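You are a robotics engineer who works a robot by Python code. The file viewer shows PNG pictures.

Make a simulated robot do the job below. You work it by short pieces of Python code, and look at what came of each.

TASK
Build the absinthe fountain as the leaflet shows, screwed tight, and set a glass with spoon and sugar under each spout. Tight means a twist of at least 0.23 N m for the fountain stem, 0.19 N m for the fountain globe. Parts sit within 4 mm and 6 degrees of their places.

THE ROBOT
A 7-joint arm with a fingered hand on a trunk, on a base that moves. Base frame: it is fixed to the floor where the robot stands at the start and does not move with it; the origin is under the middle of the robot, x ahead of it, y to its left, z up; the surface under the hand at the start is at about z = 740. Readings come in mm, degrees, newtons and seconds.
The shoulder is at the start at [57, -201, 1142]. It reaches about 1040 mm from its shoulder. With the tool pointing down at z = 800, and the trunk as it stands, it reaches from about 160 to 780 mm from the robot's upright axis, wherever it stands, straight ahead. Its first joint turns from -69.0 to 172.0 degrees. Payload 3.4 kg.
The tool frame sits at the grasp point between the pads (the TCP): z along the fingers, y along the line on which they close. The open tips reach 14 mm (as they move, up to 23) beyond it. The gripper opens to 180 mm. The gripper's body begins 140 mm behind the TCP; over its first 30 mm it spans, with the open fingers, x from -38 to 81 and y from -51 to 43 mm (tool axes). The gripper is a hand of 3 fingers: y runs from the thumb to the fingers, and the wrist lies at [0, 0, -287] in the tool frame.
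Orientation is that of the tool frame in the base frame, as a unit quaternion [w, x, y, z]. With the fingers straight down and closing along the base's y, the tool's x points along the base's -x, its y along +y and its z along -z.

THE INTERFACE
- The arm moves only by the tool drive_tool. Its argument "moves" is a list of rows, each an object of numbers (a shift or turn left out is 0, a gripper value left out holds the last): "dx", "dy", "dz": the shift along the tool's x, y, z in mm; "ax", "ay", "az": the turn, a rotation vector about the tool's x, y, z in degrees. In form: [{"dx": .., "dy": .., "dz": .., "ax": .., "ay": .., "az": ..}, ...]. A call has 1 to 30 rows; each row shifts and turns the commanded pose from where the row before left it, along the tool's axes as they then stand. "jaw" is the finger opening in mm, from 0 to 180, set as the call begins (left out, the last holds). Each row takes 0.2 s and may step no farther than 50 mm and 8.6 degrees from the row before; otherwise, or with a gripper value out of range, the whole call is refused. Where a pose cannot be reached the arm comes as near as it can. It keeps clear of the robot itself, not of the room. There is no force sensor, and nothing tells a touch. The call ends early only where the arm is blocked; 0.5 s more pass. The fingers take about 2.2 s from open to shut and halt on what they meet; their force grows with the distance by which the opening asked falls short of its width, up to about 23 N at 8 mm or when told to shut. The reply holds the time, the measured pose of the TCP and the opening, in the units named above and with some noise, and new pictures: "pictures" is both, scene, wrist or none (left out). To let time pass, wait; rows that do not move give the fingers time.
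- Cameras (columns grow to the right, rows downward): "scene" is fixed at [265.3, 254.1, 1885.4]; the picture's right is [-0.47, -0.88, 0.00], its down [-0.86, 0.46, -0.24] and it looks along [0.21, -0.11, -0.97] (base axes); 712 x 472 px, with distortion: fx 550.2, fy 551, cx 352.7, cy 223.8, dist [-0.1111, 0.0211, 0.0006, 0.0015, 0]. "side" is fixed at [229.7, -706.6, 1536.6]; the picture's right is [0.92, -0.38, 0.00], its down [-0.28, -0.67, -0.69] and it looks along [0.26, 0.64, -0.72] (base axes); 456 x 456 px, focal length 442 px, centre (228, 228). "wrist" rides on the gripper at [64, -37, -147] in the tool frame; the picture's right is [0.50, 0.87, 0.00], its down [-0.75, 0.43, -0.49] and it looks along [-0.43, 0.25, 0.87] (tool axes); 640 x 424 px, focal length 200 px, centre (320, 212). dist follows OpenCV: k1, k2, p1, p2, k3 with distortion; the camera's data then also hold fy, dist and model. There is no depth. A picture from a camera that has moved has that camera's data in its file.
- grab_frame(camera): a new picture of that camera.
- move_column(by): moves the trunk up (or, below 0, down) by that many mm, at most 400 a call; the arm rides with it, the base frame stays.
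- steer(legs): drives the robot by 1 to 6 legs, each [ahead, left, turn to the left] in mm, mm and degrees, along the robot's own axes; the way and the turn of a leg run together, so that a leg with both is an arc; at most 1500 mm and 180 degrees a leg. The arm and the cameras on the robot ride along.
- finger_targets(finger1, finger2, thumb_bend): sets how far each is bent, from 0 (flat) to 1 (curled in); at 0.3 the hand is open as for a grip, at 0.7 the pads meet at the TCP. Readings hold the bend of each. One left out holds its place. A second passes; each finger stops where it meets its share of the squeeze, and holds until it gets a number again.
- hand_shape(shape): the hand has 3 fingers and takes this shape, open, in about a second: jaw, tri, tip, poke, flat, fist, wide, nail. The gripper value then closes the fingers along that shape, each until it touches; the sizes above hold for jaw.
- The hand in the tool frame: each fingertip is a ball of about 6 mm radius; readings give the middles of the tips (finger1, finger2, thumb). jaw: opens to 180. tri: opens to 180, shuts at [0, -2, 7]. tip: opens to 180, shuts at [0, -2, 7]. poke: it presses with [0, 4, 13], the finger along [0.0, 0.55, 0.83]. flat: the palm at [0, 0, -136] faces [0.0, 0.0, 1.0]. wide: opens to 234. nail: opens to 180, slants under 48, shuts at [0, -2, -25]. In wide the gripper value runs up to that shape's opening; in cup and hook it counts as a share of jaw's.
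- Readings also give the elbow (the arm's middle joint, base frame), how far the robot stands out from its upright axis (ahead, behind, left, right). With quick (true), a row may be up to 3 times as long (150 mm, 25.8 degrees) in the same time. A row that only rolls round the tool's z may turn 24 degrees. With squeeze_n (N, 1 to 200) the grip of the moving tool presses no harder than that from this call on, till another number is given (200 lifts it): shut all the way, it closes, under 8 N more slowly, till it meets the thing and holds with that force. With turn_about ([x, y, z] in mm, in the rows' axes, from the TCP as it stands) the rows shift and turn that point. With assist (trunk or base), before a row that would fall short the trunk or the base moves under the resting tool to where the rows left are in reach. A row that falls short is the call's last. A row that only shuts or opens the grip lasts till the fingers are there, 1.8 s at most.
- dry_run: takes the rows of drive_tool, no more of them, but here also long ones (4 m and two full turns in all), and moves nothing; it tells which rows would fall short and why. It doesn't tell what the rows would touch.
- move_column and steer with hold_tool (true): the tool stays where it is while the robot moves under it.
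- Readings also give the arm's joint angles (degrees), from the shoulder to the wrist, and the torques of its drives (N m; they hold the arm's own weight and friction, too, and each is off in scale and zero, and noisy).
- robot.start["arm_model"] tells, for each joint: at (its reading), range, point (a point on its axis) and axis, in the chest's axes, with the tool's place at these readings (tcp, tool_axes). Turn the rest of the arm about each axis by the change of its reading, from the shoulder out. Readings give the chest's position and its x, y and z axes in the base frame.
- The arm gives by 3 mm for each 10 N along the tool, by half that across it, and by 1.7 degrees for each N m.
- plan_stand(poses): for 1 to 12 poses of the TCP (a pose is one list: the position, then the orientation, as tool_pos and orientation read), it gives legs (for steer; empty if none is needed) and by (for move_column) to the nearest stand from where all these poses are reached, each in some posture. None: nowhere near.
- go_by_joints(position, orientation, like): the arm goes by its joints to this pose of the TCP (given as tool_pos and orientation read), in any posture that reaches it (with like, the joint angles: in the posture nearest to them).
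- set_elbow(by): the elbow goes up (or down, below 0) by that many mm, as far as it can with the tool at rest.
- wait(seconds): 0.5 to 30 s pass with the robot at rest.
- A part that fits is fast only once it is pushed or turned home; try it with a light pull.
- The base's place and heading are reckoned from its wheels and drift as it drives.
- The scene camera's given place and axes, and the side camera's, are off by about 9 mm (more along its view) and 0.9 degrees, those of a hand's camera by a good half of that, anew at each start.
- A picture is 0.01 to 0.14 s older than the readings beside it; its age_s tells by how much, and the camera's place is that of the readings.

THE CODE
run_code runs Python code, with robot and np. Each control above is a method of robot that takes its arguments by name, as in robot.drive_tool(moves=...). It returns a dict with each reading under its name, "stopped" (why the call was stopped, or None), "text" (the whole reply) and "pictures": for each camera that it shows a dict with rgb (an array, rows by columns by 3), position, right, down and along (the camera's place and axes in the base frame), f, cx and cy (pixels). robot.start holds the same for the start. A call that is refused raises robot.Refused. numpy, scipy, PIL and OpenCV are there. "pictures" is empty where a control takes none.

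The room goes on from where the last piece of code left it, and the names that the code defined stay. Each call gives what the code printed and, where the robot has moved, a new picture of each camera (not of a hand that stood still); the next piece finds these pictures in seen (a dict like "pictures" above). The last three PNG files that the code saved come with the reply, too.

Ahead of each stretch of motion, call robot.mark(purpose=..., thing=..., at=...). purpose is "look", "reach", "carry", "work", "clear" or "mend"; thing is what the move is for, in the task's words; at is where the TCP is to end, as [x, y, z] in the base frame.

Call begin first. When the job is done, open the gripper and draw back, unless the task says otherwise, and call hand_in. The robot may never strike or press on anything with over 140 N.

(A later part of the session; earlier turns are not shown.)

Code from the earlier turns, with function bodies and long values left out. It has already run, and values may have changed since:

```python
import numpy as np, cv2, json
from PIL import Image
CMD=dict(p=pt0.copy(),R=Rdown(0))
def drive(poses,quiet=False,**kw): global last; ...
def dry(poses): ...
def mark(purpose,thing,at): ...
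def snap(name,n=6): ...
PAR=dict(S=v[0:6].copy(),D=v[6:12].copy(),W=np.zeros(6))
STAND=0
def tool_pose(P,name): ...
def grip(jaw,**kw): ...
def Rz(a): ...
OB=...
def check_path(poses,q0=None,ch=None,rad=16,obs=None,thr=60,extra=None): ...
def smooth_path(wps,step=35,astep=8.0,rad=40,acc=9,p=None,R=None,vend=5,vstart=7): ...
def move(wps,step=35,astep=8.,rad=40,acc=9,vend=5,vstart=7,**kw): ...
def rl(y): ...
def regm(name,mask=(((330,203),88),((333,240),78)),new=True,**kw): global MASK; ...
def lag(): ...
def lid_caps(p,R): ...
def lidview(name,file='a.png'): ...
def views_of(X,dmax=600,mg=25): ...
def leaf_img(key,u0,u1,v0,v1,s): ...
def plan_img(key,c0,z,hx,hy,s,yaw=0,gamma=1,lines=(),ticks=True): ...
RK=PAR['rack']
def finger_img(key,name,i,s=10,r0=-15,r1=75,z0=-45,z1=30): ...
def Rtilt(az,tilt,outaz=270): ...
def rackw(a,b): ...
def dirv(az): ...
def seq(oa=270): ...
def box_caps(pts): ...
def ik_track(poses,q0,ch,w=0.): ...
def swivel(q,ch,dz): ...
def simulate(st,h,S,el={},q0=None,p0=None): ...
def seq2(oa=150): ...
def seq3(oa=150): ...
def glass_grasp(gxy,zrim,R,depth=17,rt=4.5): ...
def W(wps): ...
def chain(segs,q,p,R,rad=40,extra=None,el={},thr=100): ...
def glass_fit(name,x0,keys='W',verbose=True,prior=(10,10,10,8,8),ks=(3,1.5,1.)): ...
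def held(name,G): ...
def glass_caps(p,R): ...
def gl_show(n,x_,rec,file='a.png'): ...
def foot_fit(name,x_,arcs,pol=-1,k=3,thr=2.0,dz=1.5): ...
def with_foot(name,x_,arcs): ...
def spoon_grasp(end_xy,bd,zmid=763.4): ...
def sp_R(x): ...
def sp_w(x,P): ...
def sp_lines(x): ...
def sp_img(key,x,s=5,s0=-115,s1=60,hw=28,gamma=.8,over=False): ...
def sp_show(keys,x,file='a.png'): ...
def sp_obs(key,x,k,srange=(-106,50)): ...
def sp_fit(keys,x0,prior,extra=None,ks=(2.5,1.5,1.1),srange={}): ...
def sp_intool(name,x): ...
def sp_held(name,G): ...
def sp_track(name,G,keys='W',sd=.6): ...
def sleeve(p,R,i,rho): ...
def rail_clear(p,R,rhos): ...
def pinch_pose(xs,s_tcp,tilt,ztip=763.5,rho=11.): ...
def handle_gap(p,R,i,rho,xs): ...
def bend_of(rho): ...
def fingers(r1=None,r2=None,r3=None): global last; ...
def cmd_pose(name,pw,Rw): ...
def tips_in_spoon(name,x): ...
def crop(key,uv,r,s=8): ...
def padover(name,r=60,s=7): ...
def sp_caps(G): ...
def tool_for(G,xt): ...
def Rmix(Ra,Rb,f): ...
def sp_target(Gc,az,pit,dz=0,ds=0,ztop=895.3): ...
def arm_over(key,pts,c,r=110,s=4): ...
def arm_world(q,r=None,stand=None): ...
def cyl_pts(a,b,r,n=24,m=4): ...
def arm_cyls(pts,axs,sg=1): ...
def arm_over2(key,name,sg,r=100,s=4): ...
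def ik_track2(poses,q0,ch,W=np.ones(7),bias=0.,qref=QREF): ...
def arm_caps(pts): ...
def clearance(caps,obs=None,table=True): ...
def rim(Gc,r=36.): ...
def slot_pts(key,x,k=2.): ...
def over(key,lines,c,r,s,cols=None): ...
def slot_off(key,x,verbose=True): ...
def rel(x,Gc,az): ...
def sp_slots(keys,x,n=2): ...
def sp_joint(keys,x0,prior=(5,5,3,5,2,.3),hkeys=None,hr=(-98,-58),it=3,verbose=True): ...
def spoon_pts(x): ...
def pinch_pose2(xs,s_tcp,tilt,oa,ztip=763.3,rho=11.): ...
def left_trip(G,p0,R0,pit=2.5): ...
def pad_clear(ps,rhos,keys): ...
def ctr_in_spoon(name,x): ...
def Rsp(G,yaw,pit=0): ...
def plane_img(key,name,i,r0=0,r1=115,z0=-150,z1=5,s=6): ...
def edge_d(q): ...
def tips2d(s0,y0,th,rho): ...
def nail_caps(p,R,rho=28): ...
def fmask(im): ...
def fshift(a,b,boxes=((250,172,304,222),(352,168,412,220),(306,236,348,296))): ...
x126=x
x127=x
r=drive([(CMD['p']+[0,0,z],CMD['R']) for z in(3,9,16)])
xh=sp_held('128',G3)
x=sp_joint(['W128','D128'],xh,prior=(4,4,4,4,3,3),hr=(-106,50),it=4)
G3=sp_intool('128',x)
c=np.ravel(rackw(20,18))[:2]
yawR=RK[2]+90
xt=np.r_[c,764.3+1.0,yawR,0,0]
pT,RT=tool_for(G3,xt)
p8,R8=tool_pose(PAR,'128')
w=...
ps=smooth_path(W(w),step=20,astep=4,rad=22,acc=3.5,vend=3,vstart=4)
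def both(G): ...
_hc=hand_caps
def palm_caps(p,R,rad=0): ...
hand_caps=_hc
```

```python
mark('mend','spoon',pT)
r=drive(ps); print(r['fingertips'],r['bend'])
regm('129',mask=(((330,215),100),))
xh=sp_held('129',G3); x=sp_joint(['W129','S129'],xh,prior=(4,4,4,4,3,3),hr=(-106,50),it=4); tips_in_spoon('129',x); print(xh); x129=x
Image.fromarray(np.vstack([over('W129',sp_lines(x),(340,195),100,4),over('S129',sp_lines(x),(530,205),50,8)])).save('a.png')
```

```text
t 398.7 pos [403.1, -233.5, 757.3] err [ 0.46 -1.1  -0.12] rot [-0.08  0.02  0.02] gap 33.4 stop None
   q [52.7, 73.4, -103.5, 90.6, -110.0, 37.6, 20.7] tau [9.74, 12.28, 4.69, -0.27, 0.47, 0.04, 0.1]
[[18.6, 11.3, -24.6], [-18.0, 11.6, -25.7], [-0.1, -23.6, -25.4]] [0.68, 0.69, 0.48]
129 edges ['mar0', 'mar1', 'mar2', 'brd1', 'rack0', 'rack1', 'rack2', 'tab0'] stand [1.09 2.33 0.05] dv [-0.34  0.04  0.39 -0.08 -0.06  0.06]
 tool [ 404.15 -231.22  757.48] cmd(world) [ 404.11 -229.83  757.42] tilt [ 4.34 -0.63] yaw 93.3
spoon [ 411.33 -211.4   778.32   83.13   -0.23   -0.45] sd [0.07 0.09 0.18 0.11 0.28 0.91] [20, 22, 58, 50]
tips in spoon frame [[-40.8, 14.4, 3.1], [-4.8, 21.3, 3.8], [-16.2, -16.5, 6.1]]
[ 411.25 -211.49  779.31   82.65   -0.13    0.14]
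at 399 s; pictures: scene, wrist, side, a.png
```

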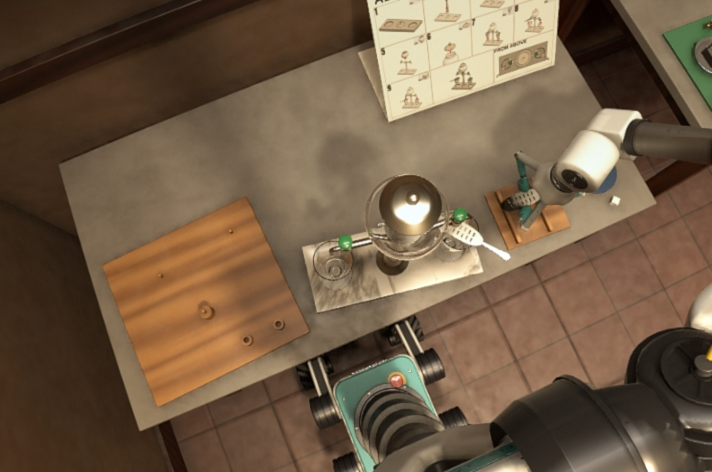

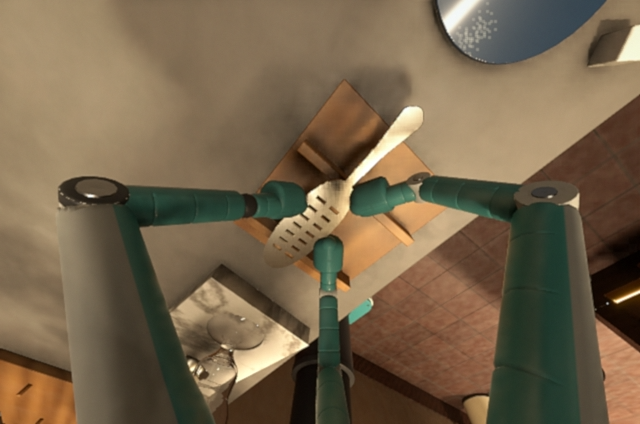

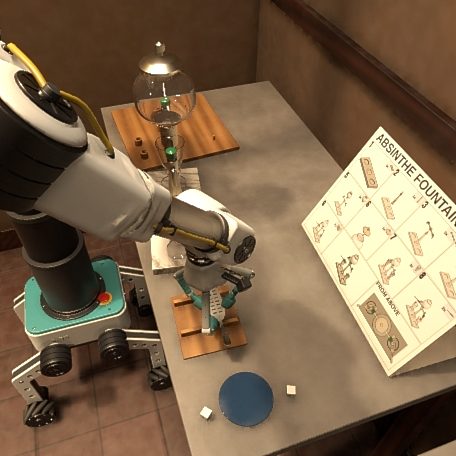

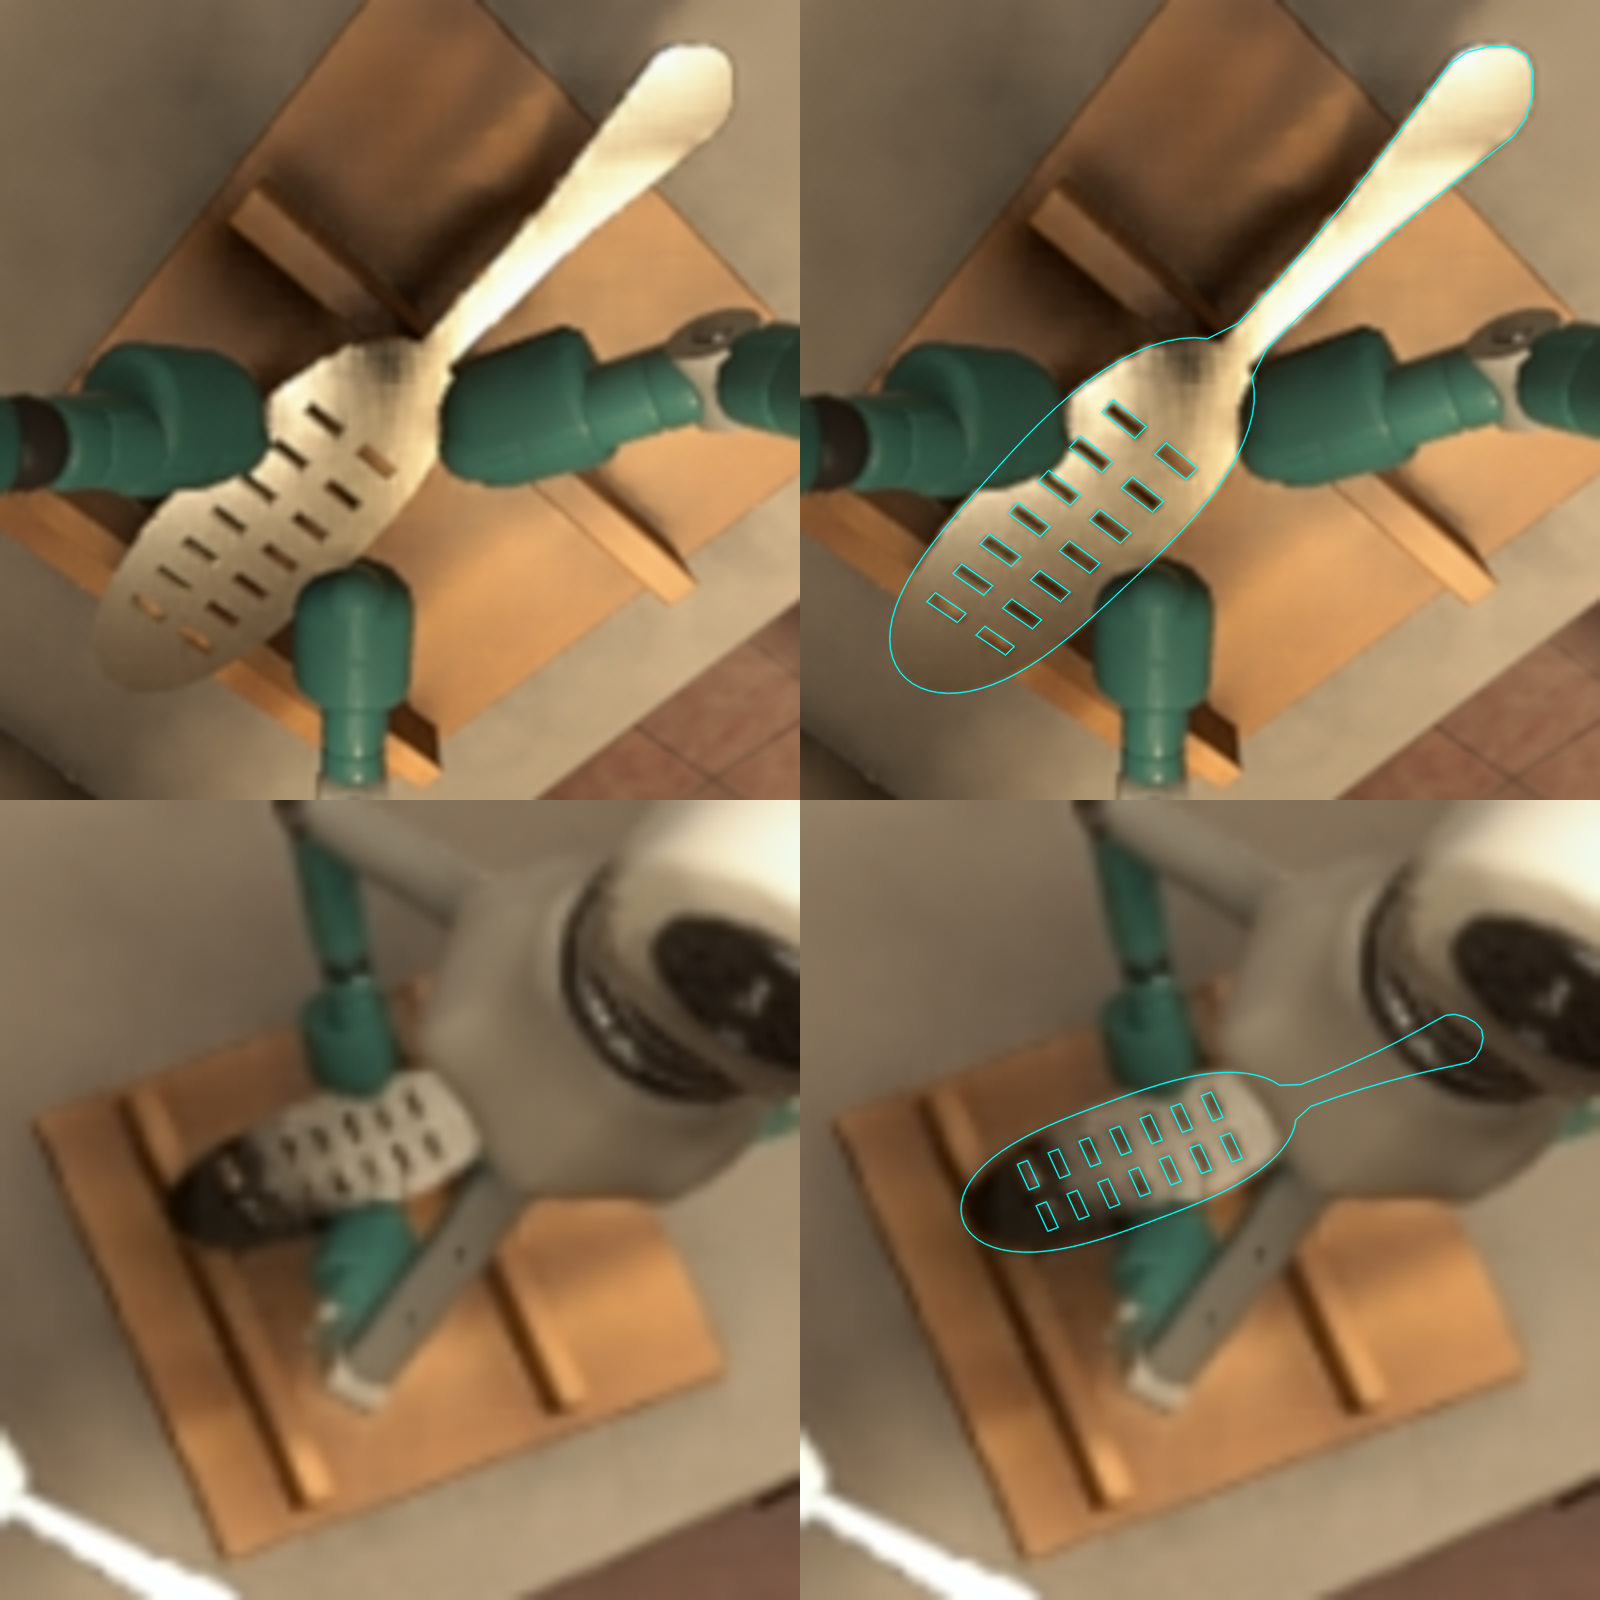

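```python
pT=tool_pose(PAR,'129')[0]+[0,.5,-13.0]
mark('mend','spoon',pT)
r=move([(CMD['p']+[0,.5,-13.0],None)],step=4.5,acc=1.5,vend=1.2,vstart=3)
r=grip(46)
regm('130',mask=(((330,215),100),))
x=sp_joint(['W130','S130'],np.r_[x129[:2],764.3,x129[3],0,0],prior=(4,4,1,4,1,1),hr=(-106,50),it=4); tips_in_spoon('130',x); x130=x
print('rack coords',(x[:2]-RK[:2])@Rz(RK[2])[:2,:2])
Image.fromarray(np.vstack([over('W130',sp_lines(x),(340,195),100,4),over('S130',sp_lines(x),(530,205),50,8)])).save('a.png')
```

```text
t 400.2 pos [402.9, -232.7, 743.8] err [ 0.26 -0.8  -0.62] rot [0.08 0.02 0.02] gap 33.4 stop None
   q [51.4, 71.8, -103.6, 88.4, -109.7, 36.2, 20.4] tau [8.62, 11.73, 5.21, 0.02, 0.58, -0.03, 0.04]
t 401.3 pos [403.4, -232.7, 744.2] err [ 0.76 -0.8  -0.22] rot [0.08 0.02 0.02] gap 47.1 stop None
   q [51.5, 71.8, -103.6, 88.5, -109.6, 36.3, 20.3] tau [7.97, 12.59, 4.58, 0.68, 0.54, 0.06, 0.09]
   [[25.9, 15.3, -25.0], [-24.8, 15.1, -24.9], [0.5, -29.5, -24.0]] [0.64, 0.64, 0.48]
130 edges ['mar0', 'mar1', 'mar2', 'brd1', 'rack0', 'rack1', 'rack2', 'tab0'] stand [1.1  2.33 0.05] dv [ 0.24  0.14  0.48 -0.07  0.05 -0.01]
 tool [ 404.95 -230.83  744.37] cmd(world) [ 404.11 -229.32  744.42] tilt [ 4.39 -0.55] yaw 93.3
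spoon [ 412.17 -210.76  764.15   83.32   -0.16    0.41] sd [0.06 0.09 0.16 0.09 0.27 0.63] [28, 20, 71, 50]
tips in spoon frame [[-48.9, 17.3, 4.1], [1.0, 25.9, 3.4], [-16.1, -22.3, 6.5]]
rack coords [21.09 17.52]
at 401 s; pictures: scene, wrist, side, a.png
```

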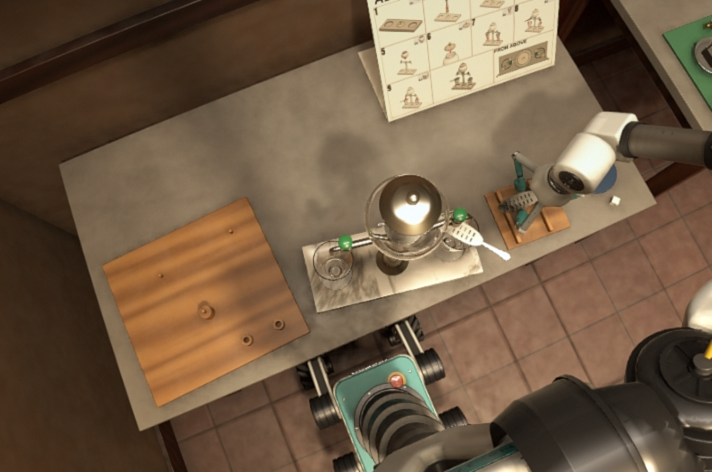

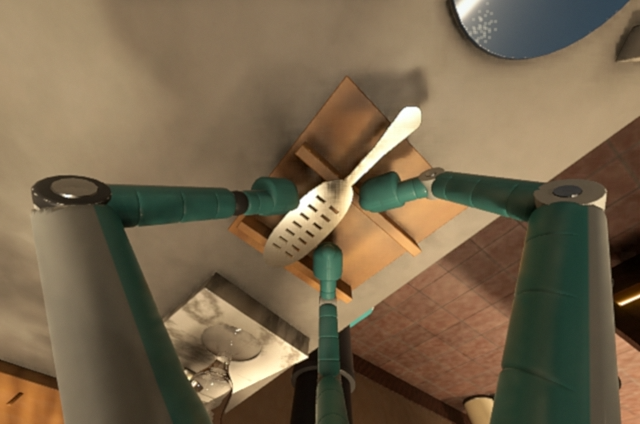

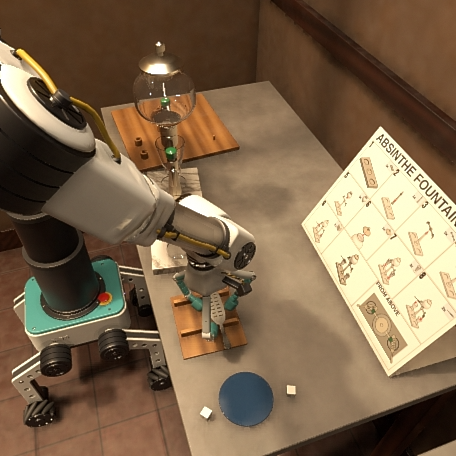

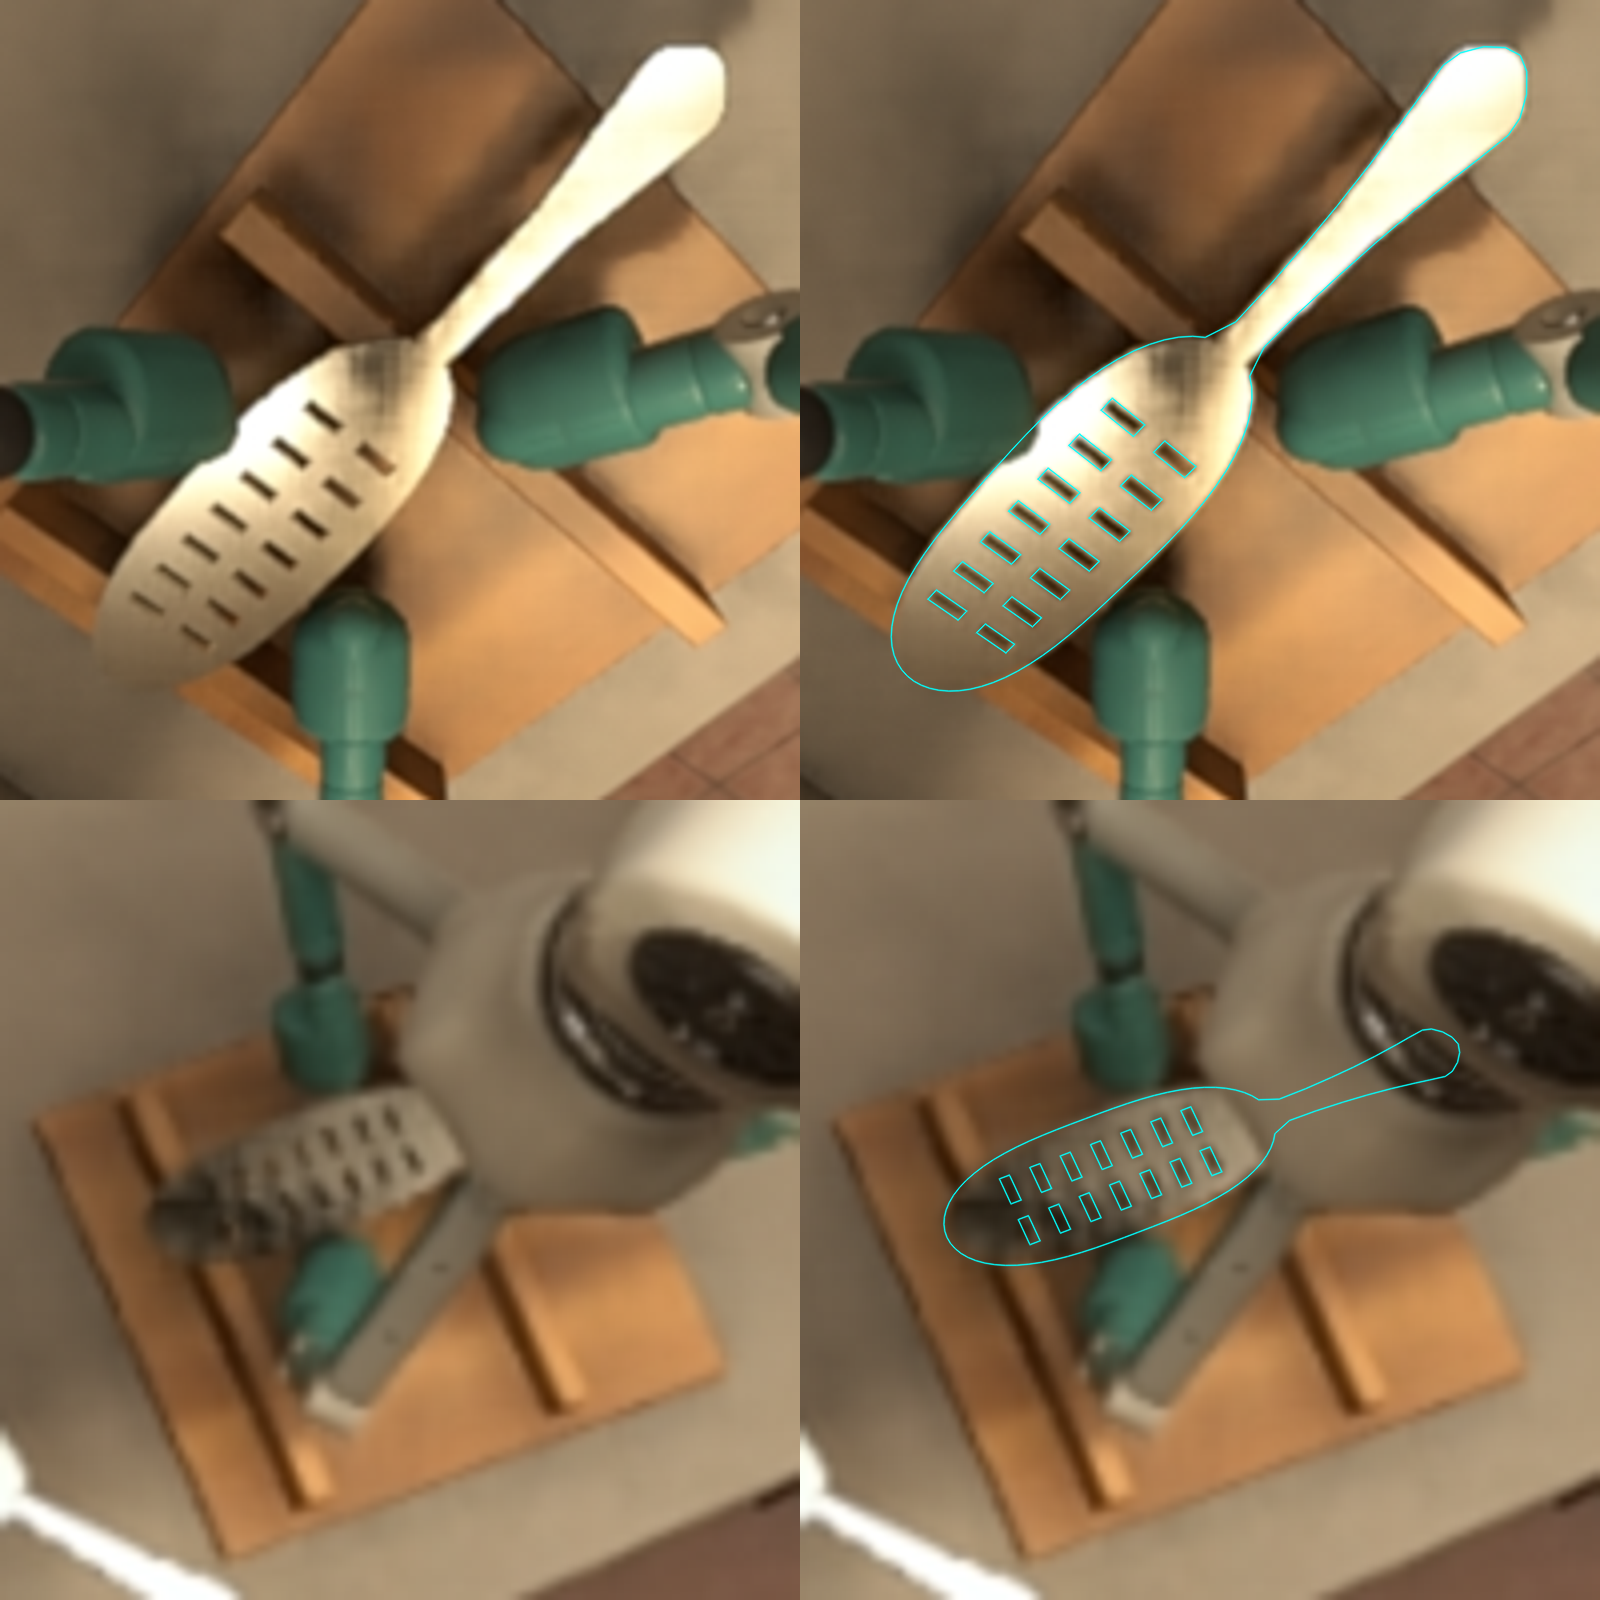

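```python
xs3=np.r_[x130[:2],764.25,x130[3],0,0]
def seat_pose(xs,s_tcp,zc,tilt,oa=210):
    R=Rtilt(xs[3],tilt,oa); return sp_w(xs,[s_tcp,0,zc])[0]-R@[0,0,7],R
pS,RS=seat_pose(xs3,-71.4,-2.7,18); p0,R0=tool_pose(PAR,'130'); print(pS)
w=[(p0+[0,0,22],R0),(pS+[2,12,34],Rmix(R0,RS,.8)),(pS+[0,0,30],RS)]
ps=smooth_path(W(w),step=14,astep=5,rad=12,acc=4,vend=3,vstart=4)
hand_caps=palm_caps; OB['sp2']=spoon_pts(xs3); tr=check_path(ps,extra=lambda p,R:nail_caps(p,R,30),thr=60); hand_caps=_hc; del OB['sp2']
mark('mend','spoon',pS)
r=drive(ps,squeeze_n=15)
r=fingers(30,16,16)
regm('131')
x=sp_joint(['W131','S131'],xs3,prior=(4,4,.5,4,.3,.3),hr=(-106,-50)); tips_in_spoon('131',x); x131=x
Image.fromarray(np.vstack([over('W131',sp_lines(x),(305,215),62,7),np.hstack([crop('W108',(305,215),62,7),crop('W96',(305,215),62,7)])])).save('a.png')
```

```text
[ 404.11 -279.52  768.21]
n 10 max ik err 0.0 end q [  59.   71. -103.   95. -124.   61.   13.] elbow [ 204. -336. 1325.] min elbow z 1313
{'rack': (-2, 'pad', 0), 'sp2': (6, 'tip', 0), 'table': (22, 'pad', 0)}
t 403.8 pos [403.5, -281.5, 799.3] err [0.89 0.59 1.09] rot [ 0.18 -0.1   0.04] gap 47.1 stop None
   q [59.3, 71.1, -103.4, 95.6, -124.9, 60.9, 14.0] tau [9.21, 9.01, 5.54, 0.68, 0.28, 0.29, 0.17]
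tips [[11.0, 7.0, -14.7], [-11.4, 6.1, -14.9], [-0.1, -18.2, -12.4]] rho [13.  12.9 18.2] bend [0.71, 0.71, 0.48] None pos [403.5, -281.6, 799.2]
131 edges ['mar1', 'mar2', 'rack3', 'tab0', 'tab1'] stand [1.11 2.32 0.05] dv [ 0.27 -1.05 -0.07 -0.03  0.01 -0.03]
 tool [ 404.79 -280.82  798.97] cmd(world) [ 404.12 -279.54  798.21] tilt [ -1.98 -17.46] yaw 114.6
spoon [ 412.16 -210.9   764.63   83.24    0.07    0.05] sd [0.09 0.09 0.21 0.15 0.26 0.3 ] [22, 28, 17, 3]
tips in spoon frame [[-78.1, -0.3, 52.4], [-59.2, 10.1, 46.5], [-57.7, -16.6, 43.4]]
at 405 s; pictures: scene, wrist, side, a.png
```

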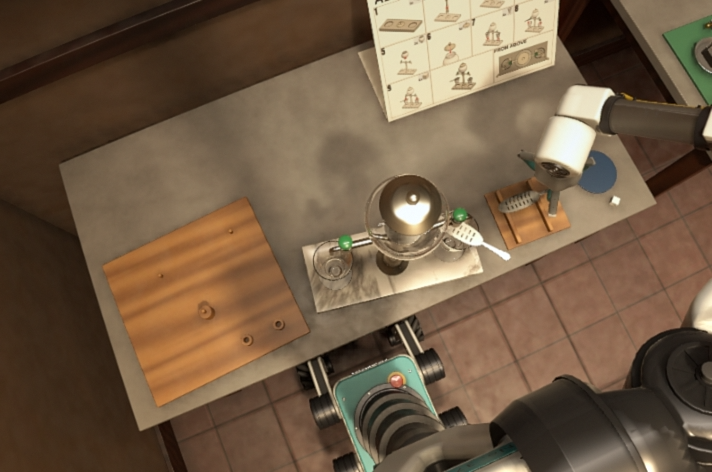

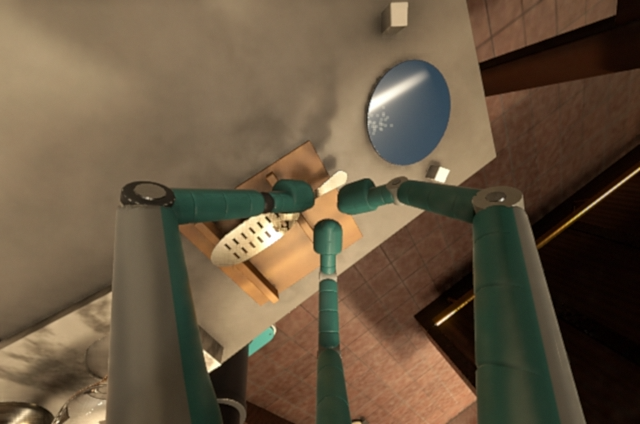

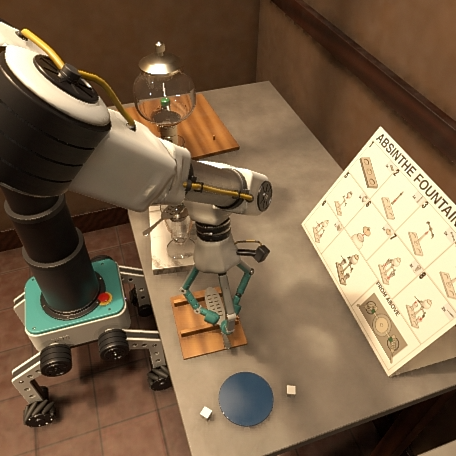

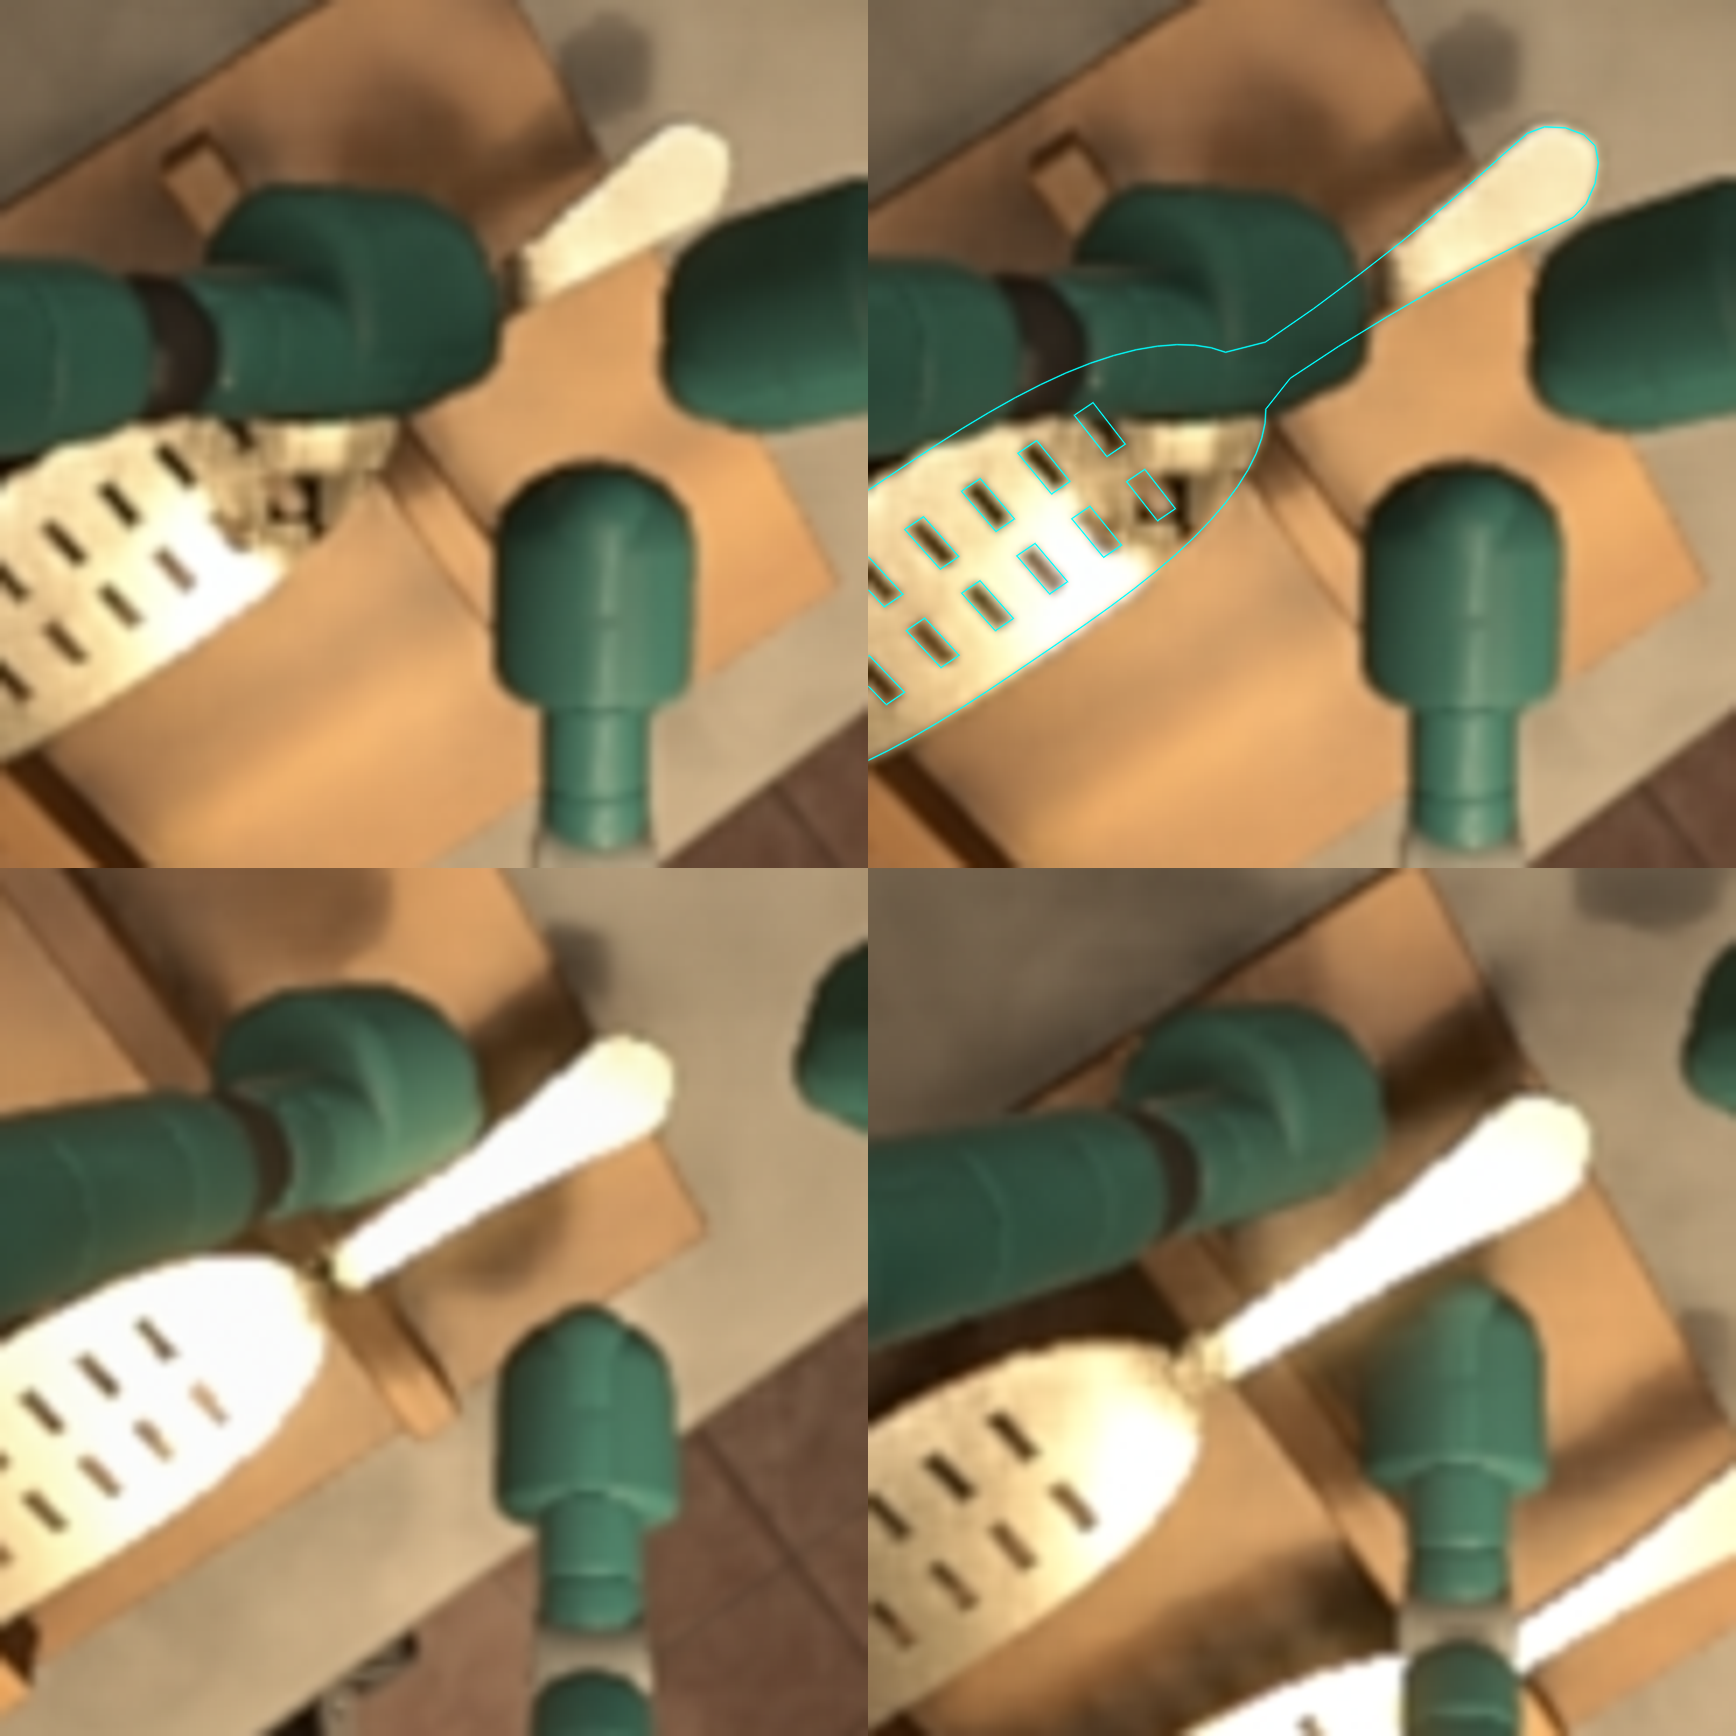

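```python
last=robot.wait(seconds=1.5); print(last['text'])
snap('132')['stand']=STAND
Image.fromarray(np.hstack([crop('W131',(330,215),100,4),crop('W132',(330,215),100,4)])).save('a.png')
```

```text
clock: 406.6
tool_pos: [403.5, -281.7, 799.2]
orientation: [0.138, 0.825, -0.544, 0.07]
finger_gap: 10.3
shape: fingers
bend: [0.65, 0.71, 0.65]
fingertips: [[17.1, 9.7, 0.4], [-5.2, 3.2, -0.7], [0.0, -8.9, 1.7]]
joint angles: [59.3, 71.1, -103.4, 95.6, -124.9, 60.9, 14.1]
joint torques: [10.64, 9.01, 5.55, -0.07, 0.36, 0.22, 0.02]
elbow: [206.4, -333.2, 1328.4]
trunk travel left (down, up): [-519.0, 23.0]
robot x, y, heading: [103.7, 233.8, -5.1]
stands out: [449.0, 288.0, 271.0, 634.0]
chest position: [105.4, 223.9, 1412.8]
chest axes: [[0.9962, -0.0868, -0.0022], [0.0868, 0.9962, 0.0058], [0.0017, -0.006, 1.0]]
at 407 s; pictures: scene, wrist, side, a.png
```

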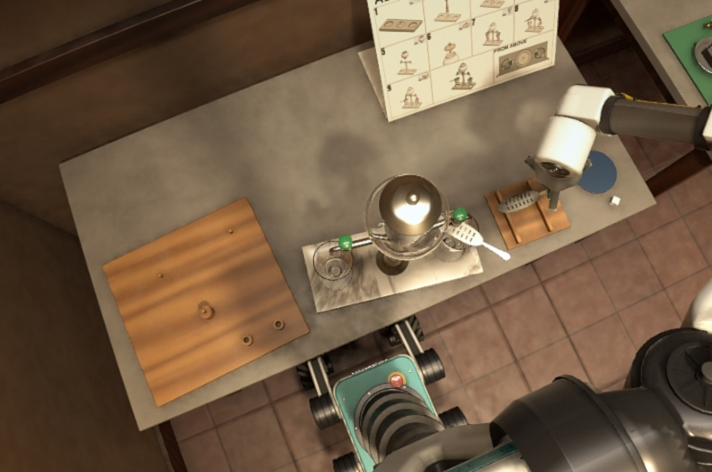

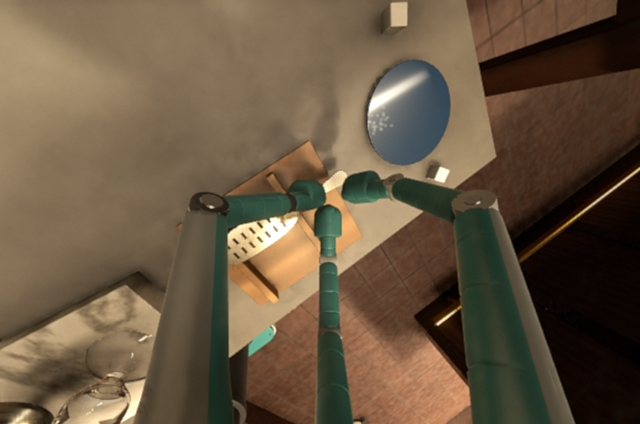

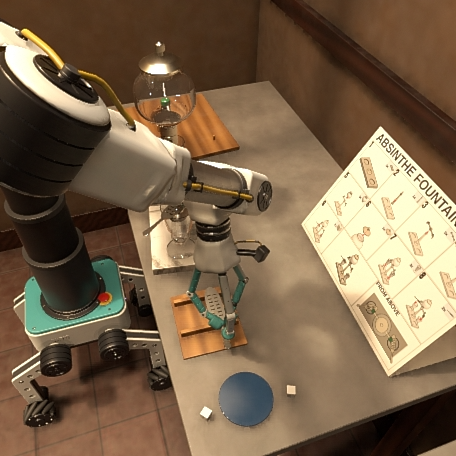

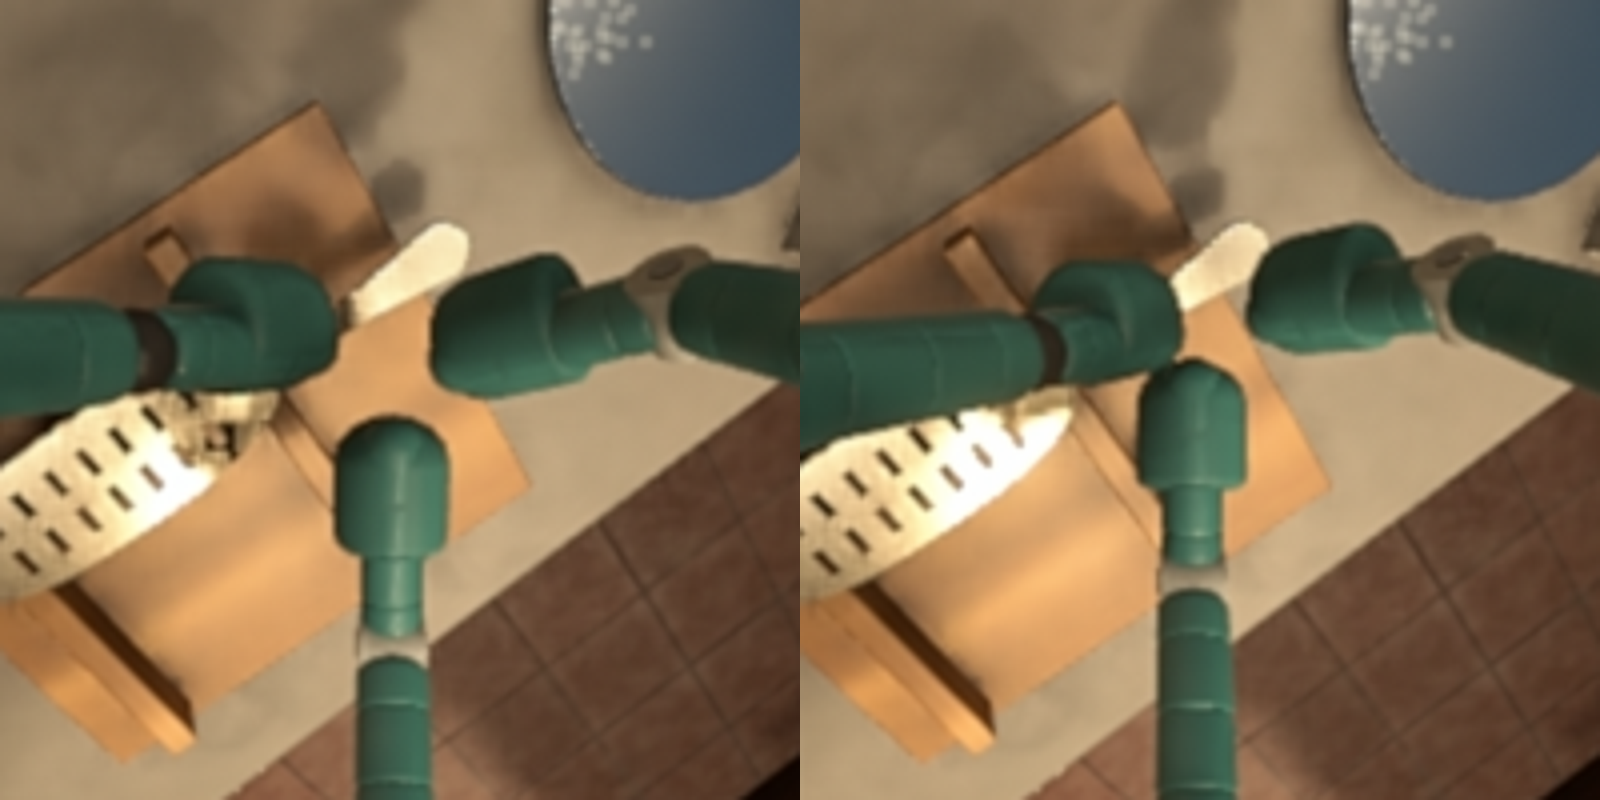

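```python
last=robot.wait(seconds=3); print(last['fingertips'],last['bend'])
last=robot.wait(seconds=1.5); print(last['fingertips'],last['bend'])
snap('132')['stand']=STAND
Image.fromarray(np.hstack([crop('W113',(330,215),100,4),crop('W132',(330,215),100,4)])).save('a.png')
```

```text
[[27.6, 15.4, 7.6], [-15.7, 8.7, 7.2], [-0.6, -17.2, 7.5]] [0.59, 0.65, 0.65]
[[27.6, 15.4, 7.6], [-15.7, 8.7, 7.2], [-0.6, -17.2, 7.5]] [0.59, 0.65, 0.65]
at 411 s; pictures: scene, wrist, side, a.png
```

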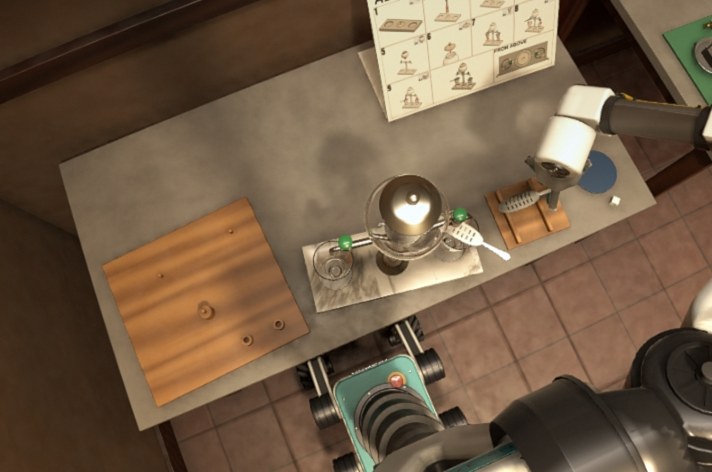

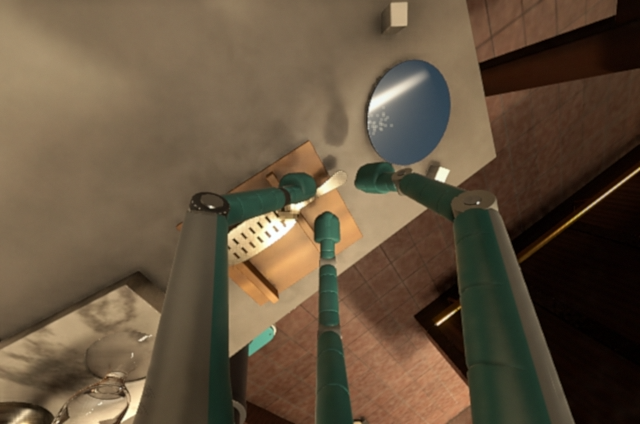

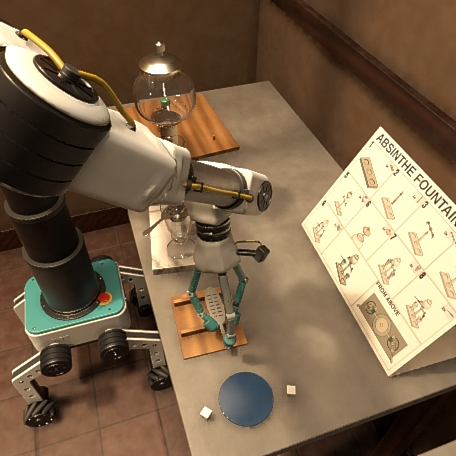

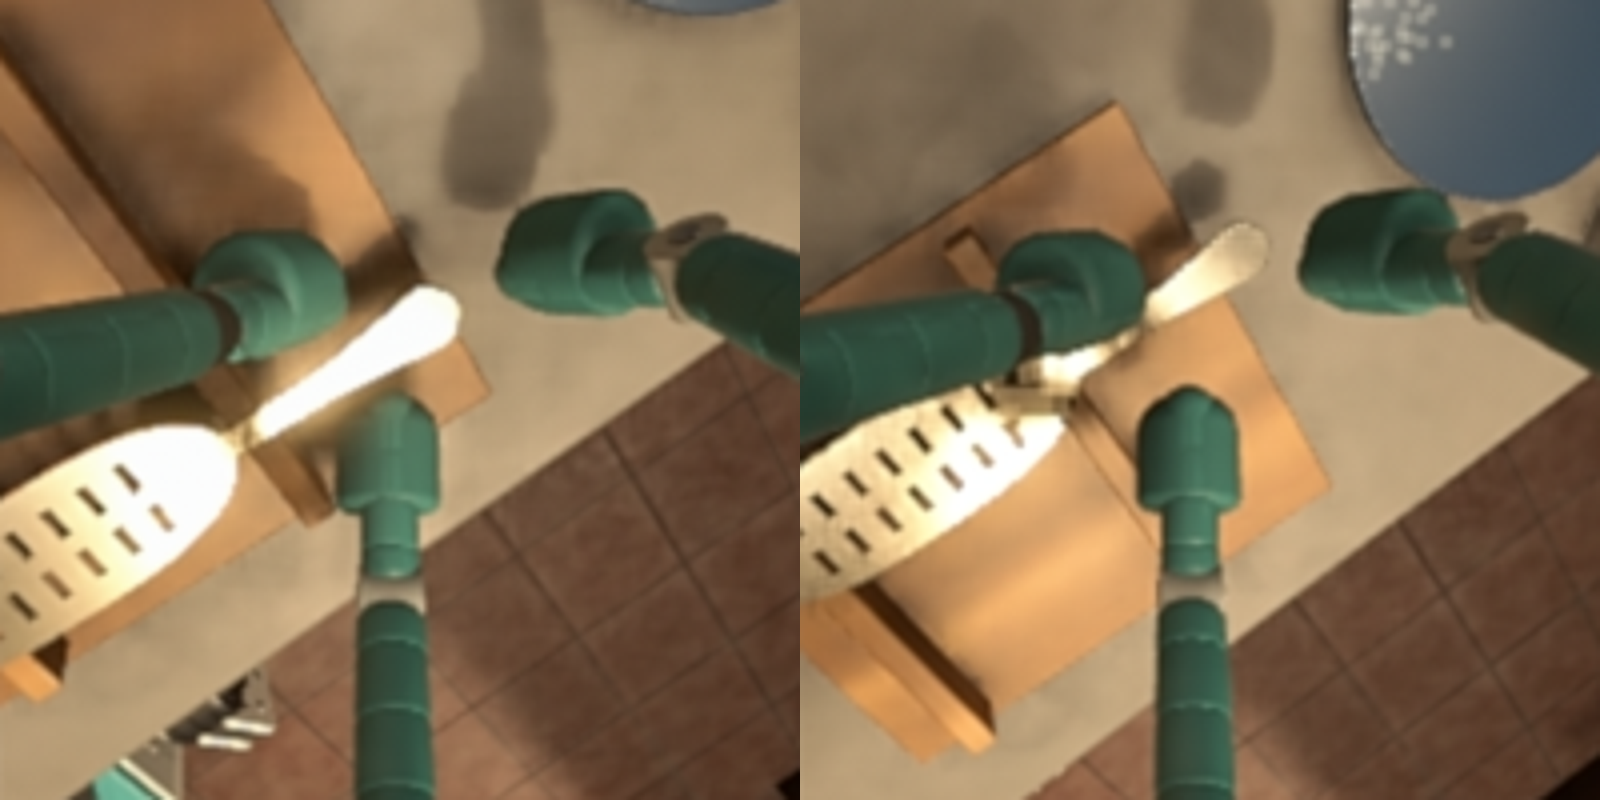

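```python
regm('132',new=False)
xs3=np.r_[(x130[:2]+x131[:2])/2,764.3,83.28,0,0]
pS,RS=seat_pose(xs3,-70.5,-2.7,18.2); pc,Rc=cmd_pose('132',pS,RS); print(pS)
mark('mend','spoon',pS)
r=move([(pc+[0,0,14],Rc),(pc,Rc)],step=7,astep=2,rad=5,acc=1.8,vend=1.2,vstart=4)
regm('133')
x=sp_joint(['W133','S133'],xs3,prior=(4,4,1,4,1,.5),hr=(-94,-50)); tips_in_spoon('133',x); x133=x; ctr_in_spoon('133',x); ctr_in_spoon('133',xs3)
Image.fromarray(np.vstack([over('W133',sp_lines(x),(325,205),62,7),np.hstack([crop('W109',(300,220),36,12),crop('W133',(312,212),36,12)])[:, :1728].repeat(1,0) if False else np.pad(np.hstack([crop('W109',(290,226),36,12),crop('W133',(305,217),36,12)]),((0,0),(0,8),(0,0)))])).save('a.png')
```

```text
132 edges ['mar1', 'mar2', 'rack2', 'rack3', 'tab0', 'tab1'] stand [1.11 2.3  0.04] dv [ 0.1  -0.83 -0.22 -0.1   0.01 -0.02]
 tool [ 404.63 -280.62  798.82] cmd(world) [ 404.12 -279.55  798.21] tilt [ -1.97 -17.52] yaw 114.6
[ 404.17 -278.67  768.25]
t 412.7 pos [402.8, -280.1, 769.1] err [0.65 0.04 1.46] rot [-0.03  0.13  0.17] gap 27.7 stop None
   q [58.2, 67.5, -105.7, 91.6, -125.7, 58.3, 15.9] tau [10.12, 9.72, 5.15, 1.11, 0.24, 0.22, 0.14]
133 edges ['mar1', 'mar2', 'rack2', 'rack3', 'tab0', 'tab1'] stand [1.1  2.3  0.04] dv [-0.45 -0.07  0.41  0.03 -0.01  0.02]
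 tool [ 403.94 -278.65  768.62] cmd(world) [ 403.66 -277.6   767.64] tilt [ -2.3  -17.88] yaw 114.7
spoon [ 412.17 -210.86  764.66   83.19    0.05    0.15] sd [0.1  0.1  0.22 0.24 0.52 0.5 ] [16, 22, 14, 4]
tips in spoon frame [[-100.5, 0.9, 5.9], [-61.8, 15.6, -5.7], [-62.0, -14.4, -6.0]]
tip-plane centre in spoon frame [-70.49   0.14  -2.62] relative tilt 18.4
tip-plane centre in spoon frame [-70.52   0.26  -2.32] relative tilt 18.3
at 413 s; pictures: scene, wrist, side, a.png
```

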